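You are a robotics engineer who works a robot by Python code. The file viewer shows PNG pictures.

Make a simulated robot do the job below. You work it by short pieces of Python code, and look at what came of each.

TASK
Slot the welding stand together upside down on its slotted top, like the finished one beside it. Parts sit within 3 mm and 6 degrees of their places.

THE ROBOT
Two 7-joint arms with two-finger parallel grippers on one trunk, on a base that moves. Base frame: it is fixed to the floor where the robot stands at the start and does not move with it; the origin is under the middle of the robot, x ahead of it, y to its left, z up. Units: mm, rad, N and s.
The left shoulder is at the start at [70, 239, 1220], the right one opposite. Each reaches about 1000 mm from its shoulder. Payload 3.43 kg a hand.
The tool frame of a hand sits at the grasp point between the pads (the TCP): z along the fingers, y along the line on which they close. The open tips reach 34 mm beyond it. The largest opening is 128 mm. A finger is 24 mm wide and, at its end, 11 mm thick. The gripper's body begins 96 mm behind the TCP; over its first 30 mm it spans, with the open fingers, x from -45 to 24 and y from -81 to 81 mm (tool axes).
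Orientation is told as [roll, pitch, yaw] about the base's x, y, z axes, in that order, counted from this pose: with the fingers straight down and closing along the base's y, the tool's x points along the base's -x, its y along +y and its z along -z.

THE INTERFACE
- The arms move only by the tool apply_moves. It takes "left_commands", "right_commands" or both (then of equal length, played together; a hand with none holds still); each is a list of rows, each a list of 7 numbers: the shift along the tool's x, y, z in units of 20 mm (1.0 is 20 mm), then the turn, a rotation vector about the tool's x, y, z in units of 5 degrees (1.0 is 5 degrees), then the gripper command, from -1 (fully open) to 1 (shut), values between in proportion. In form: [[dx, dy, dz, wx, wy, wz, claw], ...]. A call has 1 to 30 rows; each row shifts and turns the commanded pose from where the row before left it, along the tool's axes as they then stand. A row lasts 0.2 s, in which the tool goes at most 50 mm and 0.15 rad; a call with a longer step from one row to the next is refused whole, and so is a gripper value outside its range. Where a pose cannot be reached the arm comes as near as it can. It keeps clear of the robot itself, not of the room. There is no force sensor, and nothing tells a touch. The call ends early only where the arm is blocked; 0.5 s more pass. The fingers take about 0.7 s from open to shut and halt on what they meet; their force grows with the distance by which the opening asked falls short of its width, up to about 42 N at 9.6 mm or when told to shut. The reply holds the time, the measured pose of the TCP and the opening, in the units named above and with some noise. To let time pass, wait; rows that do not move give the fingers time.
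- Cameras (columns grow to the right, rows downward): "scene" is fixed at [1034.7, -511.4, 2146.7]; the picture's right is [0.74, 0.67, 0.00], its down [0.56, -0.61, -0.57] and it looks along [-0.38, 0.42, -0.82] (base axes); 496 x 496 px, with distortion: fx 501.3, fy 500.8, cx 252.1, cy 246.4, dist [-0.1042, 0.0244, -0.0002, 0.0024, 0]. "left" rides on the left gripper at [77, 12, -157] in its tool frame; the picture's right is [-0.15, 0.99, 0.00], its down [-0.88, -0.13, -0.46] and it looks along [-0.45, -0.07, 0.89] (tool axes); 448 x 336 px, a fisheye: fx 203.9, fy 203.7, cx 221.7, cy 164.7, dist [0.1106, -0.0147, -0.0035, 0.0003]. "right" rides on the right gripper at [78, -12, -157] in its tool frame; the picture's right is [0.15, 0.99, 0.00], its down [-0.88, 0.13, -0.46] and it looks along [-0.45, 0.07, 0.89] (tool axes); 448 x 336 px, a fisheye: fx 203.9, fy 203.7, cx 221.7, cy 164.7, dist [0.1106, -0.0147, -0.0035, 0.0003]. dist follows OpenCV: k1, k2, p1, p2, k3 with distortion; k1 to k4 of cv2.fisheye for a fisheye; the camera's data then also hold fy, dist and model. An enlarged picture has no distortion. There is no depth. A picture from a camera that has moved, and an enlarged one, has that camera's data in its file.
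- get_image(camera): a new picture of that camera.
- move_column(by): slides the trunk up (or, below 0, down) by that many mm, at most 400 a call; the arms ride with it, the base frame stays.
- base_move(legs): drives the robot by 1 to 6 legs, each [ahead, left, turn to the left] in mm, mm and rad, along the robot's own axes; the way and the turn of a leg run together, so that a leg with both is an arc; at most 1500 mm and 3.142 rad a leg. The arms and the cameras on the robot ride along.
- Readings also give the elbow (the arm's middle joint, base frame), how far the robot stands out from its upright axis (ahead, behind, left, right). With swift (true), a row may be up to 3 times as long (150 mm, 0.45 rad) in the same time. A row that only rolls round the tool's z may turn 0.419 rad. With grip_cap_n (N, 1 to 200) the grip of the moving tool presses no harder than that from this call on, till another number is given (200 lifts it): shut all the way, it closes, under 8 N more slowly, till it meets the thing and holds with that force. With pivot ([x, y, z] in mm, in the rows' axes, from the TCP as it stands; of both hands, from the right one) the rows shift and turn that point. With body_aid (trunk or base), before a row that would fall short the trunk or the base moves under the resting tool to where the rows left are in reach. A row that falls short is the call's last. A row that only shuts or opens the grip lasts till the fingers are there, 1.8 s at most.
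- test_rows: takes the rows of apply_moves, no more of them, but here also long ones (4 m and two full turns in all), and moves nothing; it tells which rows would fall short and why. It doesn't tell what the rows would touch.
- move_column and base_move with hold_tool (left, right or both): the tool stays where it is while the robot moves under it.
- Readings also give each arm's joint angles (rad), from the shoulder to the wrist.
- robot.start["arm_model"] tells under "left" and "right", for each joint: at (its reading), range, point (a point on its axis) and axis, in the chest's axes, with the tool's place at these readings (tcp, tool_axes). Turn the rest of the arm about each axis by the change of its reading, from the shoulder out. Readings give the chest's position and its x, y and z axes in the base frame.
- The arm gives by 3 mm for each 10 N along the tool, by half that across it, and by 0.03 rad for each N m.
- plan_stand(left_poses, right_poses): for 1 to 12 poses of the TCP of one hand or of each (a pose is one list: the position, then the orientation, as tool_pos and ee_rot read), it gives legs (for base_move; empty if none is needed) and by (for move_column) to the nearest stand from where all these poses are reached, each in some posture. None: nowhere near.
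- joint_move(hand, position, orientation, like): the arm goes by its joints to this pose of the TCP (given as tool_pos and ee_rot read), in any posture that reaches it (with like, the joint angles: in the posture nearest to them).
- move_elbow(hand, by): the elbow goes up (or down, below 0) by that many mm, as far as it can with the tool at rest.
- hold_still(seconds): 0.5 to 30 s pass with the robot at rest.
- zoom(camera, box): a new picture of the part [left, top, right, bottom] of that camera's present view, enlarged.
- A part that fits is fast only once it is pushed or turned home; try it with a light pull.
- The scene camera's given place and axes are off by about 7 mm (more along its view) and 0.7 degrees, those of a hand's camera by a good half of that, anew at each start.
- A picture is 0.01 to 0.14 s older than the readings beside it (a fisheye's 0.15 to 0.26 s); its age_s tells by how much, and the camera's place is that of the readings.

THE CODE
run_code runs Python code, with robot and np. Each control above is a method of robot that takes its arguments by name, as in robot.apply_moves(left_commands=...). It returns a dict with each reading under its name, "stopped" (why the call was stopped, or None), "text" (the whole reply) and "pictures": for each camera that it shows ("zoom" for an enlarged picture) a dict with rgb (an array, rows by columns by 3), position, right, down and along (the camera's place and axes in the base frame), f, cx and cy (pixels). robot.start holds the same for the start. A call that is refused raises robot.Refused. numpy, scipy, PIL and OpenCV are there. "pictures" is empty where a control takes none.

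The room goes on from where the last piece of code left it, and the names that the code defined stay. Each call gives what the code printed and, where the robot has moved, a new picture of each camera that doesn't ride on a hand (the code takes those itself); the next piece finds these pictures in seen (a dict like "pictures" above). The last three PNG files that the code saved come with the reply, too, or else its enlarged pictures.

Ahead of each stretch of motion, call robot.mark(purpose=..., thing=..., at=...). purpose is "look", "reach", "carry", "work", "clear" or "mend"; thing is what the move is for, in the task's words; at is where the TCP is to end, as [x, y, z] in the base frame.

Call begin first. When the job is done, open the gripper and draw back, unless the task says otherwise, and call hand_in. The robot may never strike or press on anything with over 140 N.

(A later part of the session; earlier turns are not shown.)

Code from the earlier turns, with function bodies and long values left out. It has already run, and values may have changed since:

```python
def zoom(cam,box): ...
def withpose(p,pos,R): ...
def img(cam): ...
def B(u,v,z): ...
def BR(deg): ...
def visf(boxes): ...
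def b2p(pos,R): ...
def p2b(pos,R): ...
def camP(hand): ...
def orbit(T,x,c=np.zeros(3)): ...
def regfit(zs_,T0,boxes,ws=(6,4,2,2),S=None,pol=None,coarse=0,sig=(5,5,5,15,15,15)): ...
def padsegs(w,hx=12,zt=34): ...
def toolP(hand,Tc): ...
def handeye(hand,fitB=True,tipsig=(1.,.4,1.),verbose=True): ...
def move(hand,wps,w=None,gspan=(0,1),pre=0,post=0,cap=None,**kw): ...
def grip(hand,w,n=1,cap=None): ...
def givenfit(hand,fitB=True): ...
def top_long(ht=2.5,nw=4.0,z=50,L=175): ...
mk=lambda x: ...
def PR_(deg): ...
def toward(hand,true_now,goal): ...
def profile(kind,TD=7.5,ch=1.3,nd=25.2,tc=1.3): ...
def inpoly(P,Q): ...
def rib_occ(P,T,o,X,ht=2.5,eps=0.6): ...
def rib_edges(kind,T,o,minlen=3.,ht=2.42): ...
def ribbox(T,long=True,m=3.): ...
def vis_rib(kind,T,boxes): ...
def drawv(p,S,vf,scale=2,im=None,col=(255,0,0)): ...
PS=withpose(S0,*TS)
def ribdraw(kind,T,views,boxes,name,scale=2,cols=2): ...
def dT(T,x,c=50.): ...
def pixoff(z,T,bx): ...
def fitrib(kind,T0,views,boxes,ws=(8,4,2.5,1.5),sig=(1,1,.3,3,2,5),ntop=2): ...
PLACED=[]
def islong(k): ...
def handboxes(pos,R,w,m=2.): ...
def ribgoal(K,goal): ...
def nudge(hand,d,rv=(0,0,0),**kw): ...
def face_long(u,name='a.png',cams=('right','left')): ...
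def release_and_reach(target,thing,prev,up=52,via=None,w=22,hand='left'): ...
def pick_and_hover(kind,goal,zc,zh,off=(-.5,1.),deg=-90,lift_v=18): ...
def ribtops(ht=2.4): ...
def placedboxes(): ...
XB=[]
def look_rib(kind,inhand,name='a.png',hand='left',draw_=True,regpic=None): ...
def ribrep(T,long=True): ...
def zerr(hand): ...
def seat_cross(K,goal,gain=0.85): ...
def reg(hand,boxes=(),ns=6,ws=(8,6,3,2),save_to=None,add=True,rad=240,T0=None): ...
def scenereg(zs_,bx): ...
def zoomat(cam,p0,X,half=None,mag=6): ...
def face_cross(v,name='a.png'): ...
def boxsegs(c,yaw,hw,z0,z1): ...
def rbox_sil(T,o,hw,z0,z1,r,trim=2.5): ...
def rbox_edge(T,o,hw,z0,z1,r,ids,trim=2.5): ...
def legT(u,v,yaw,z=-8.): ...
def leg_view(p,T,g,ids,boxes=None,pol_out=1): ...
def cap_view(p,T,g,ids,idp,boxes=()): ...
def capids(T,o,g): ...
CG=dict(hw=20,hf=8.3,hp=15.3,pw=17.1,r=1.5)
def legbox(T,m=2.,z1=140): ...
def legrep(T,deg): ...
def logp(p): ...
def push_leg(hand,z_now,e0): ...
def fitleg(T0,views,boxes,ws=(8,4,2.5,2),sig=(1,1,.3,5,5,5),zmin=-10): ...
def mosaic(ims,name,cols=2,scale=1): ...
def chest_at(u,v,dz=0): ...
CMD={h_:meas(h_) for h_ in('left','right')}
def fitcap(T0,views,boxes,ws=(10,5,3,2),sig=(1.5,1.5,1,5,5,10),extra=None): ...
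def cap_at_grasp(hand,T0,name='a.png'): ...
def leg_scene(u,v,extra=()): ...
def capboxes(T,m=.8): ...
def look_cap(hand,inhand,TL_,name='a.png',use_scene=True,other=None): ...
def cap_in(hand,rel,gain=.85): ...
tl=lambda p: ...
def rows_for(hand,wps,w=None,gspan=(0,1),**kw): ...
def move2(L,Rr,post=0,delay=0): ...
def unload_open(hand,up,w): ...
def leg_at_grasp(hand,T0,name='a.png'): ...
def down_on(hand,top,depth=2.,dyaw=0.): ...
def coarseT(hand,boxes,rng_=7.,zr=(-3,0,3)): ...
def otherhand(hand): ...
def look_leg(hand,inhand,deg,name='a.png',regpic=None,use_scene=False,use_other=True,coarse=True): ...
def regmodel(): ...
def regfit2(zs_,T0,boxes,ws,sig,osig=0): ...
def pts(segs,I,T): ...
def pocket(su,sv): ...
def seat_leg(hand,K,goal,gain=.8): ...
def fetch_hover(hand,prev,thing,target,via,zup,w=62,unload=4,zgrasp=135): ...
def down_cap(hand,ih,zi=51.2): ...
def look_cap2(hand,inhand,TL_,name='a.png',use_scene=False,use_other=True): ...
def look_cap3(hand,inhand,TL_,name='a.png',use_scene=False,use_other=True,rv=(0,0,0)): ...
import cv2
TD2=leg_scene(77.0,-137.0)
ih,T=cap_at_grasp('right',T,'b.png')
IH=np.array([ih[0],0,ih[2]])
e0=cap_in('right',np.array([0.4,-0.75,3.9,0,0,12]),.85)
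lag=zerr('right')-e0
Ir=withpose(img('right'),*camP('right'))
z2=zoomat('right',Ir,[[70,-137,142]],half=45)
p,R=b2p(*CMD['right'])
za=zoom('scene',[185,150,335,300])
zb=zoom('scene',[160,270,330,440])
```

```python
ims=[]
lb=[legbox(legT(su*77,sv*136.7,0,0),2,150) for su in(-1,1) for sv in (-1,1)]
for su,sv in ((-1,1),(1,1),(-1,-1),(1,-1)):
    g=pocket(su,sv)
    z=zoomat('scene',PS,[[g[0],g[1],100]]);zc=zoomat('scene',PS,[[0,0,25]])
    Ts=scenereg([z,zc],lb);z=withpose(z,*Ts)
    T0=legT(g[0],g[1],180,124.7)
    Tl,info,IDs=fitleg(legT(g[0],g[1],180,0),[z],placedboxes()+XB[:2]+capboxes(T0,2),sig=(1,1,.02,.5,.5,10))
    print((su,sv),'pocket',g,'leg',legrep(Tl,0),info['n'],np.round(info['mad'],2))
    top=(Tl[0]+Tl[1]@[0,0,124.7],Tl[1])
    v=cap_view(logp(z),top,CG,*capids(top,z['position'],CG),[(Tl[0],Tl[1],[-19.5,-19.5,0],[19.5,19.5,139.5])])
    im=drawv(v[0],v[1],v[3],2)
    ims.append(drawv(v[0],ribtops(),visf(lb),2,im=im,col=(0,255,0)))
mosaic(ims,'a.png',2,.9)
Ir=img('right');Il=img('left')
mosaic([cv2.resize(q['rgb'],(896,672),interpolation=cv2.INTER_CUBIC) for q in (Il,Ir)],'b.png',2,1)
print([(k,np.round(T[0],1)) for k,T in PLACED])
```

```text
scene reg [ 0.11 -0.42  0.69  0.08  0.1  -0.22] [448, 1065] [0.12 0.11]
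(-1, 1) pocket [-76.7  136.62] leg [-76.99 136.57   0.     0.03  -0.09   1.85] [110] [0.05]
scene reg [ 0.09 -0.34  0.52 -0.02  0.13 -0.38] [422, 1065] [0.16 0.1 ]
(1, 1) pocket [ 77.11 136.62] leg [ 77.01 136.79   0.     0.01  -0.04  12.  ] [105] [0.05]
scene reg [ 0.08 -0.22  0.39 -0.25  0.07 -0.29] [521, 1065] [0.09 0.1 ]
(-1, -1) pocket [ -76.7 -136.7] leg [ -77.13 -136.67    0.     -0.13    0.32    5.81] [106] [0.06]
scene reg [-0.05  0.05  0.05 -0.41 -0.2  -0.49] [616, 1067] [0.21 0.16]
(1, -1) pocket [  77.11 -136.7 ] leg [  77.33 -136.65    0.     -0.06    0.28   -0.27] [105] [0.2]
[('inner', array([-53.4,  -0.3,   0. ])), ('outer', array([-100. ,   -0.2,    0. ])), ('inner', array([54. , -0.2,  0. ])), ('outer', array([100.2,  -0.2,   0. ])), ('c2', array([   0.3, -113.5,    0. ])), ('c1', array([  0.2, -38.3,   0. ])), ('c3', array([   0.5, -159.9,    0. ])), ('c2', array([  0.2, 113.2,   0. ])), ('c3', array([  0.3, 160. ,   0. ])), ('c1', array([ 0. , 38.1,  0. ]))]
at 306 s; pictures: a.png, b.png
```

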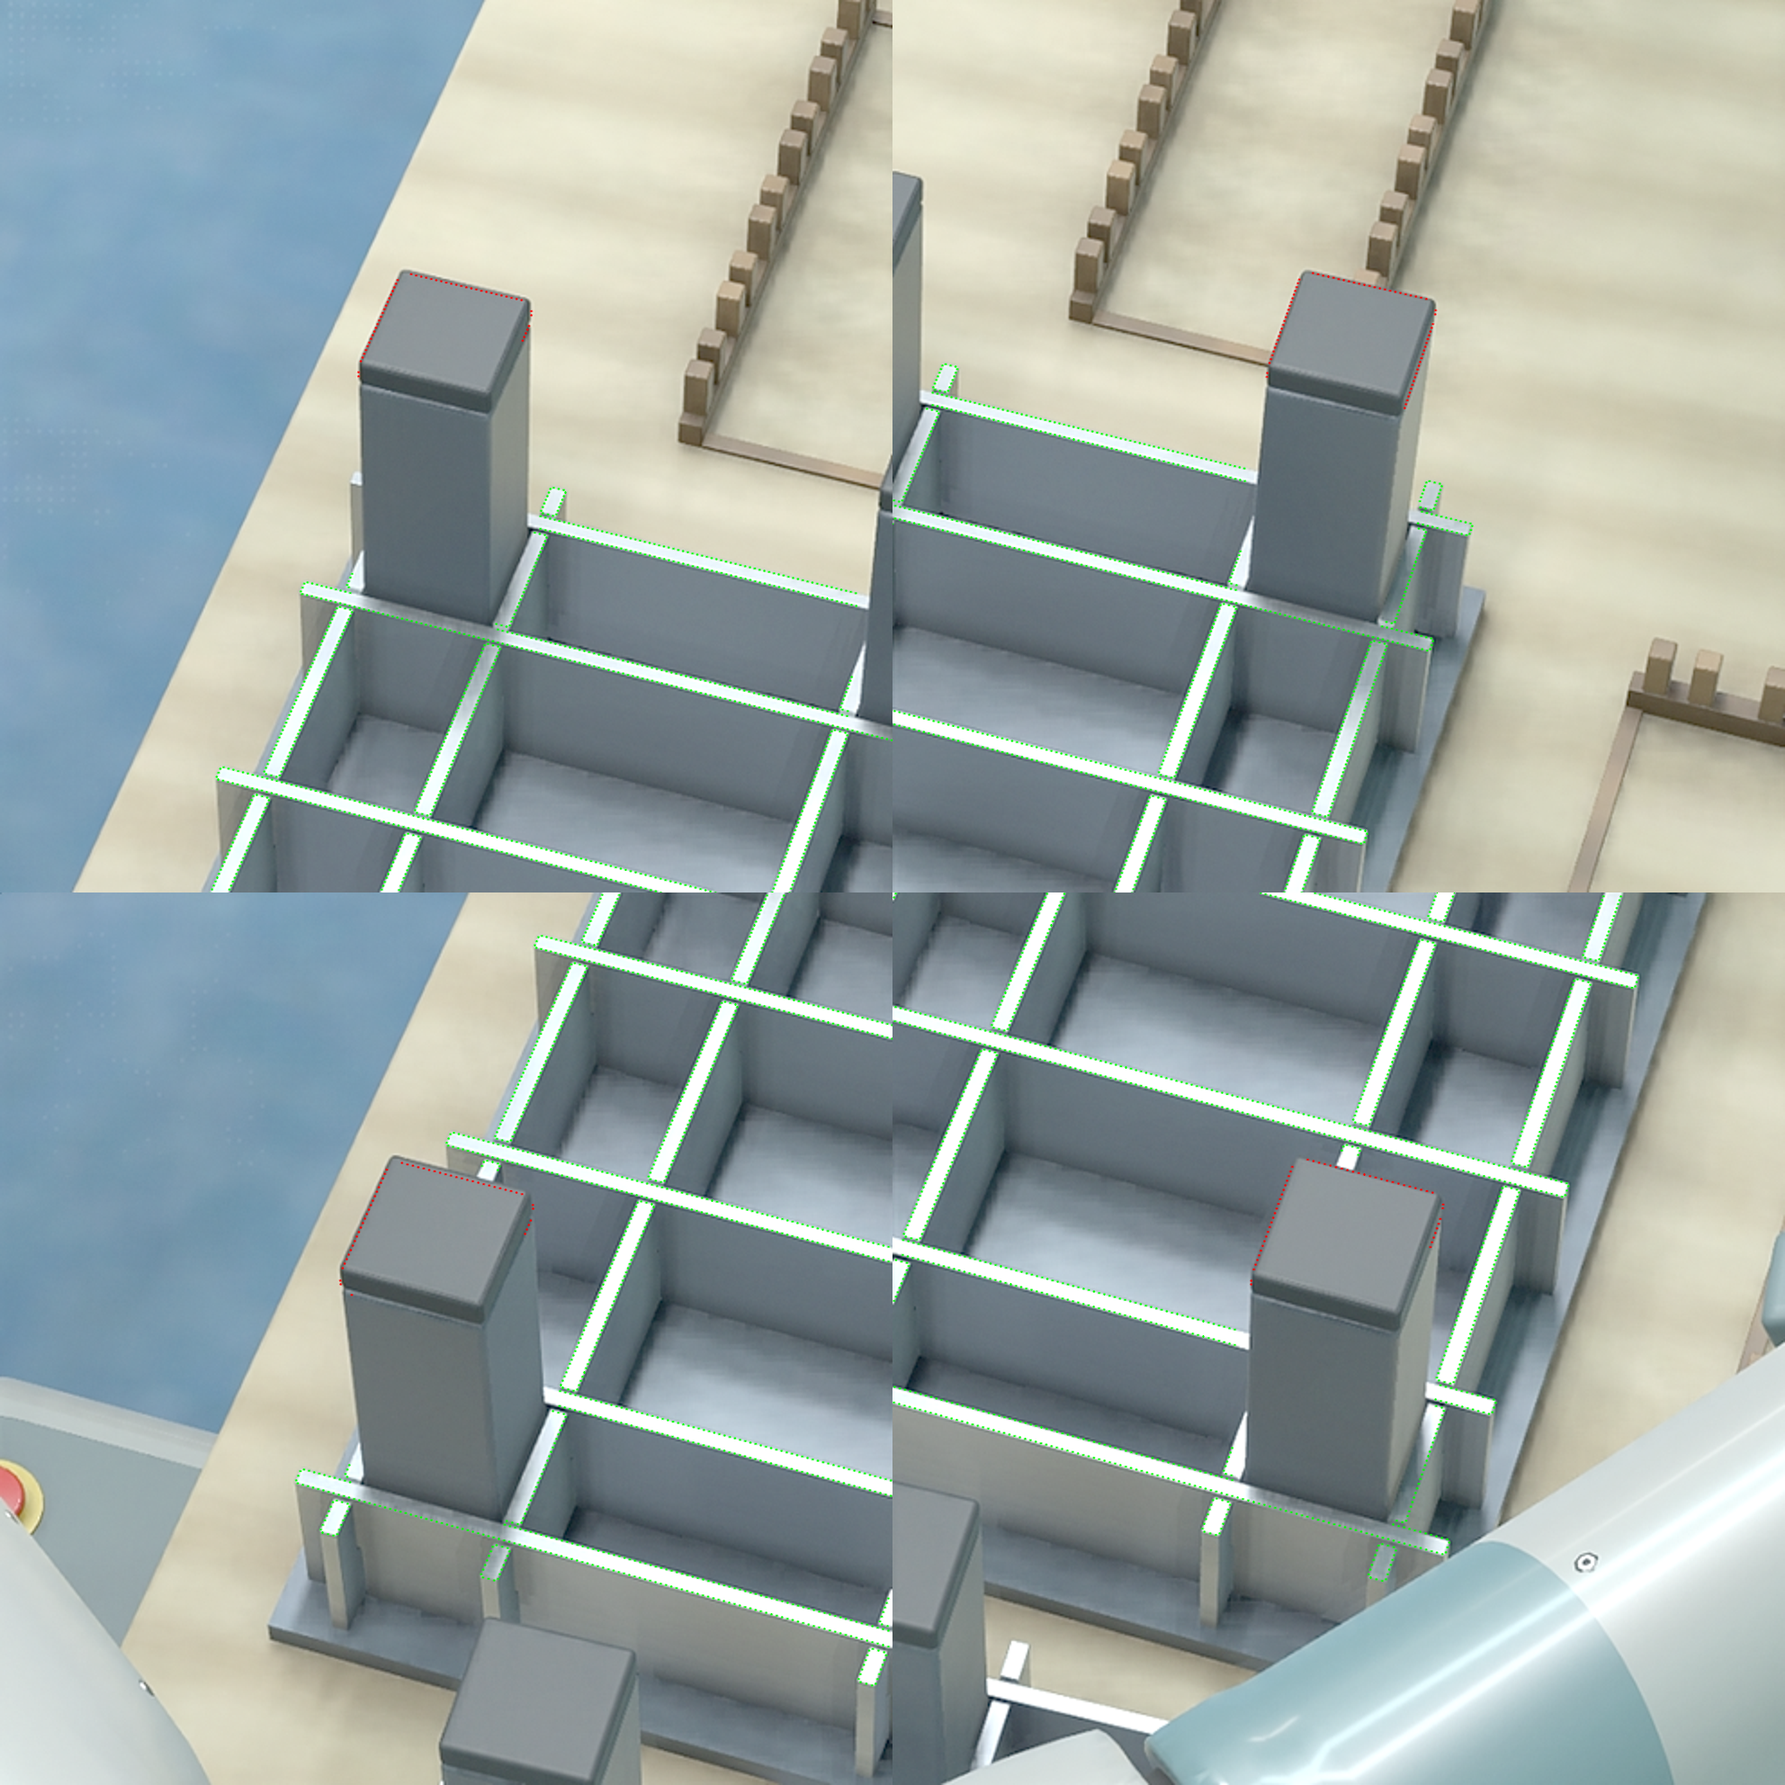

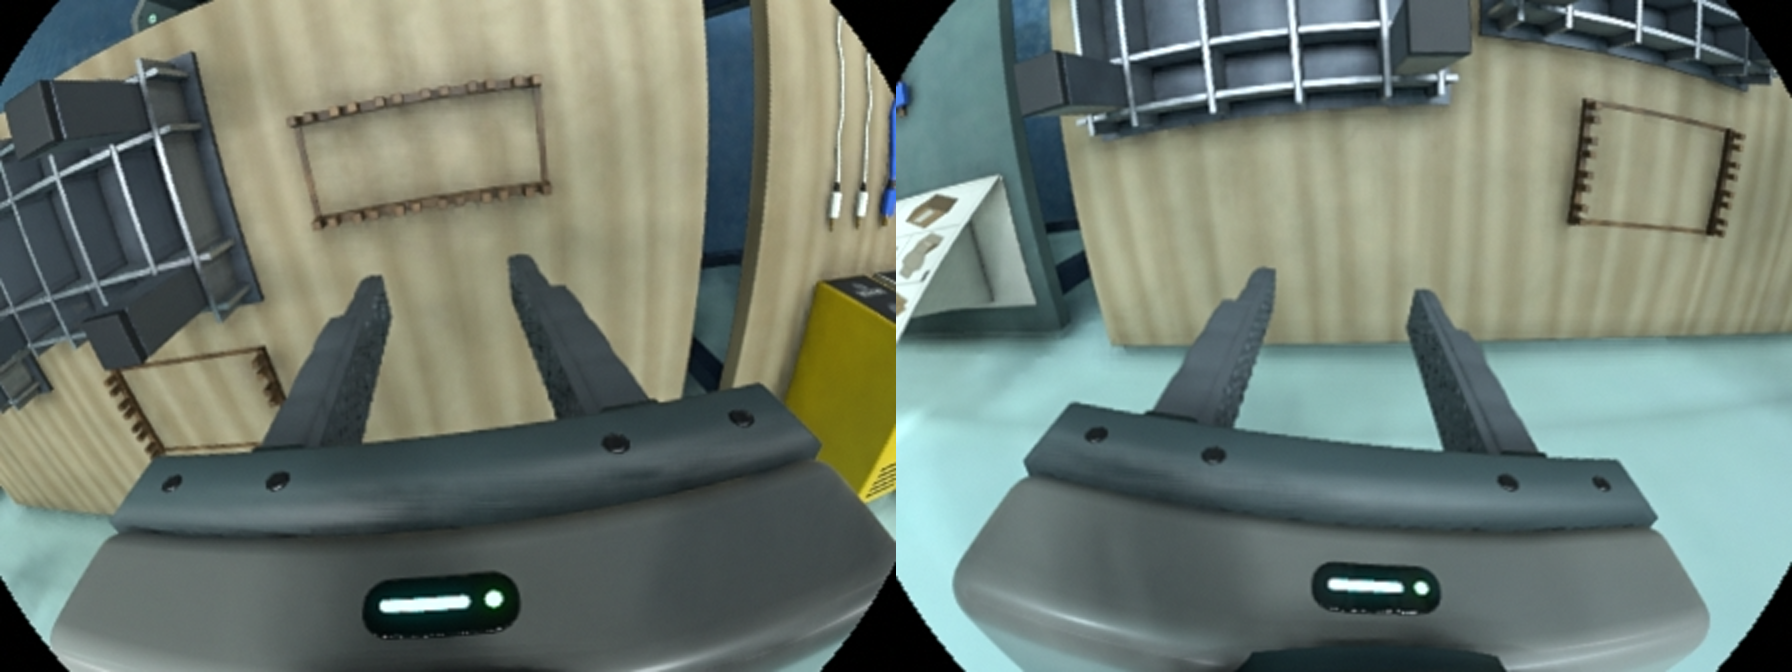

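Request:
hand_in()

```text
Handed in.
```

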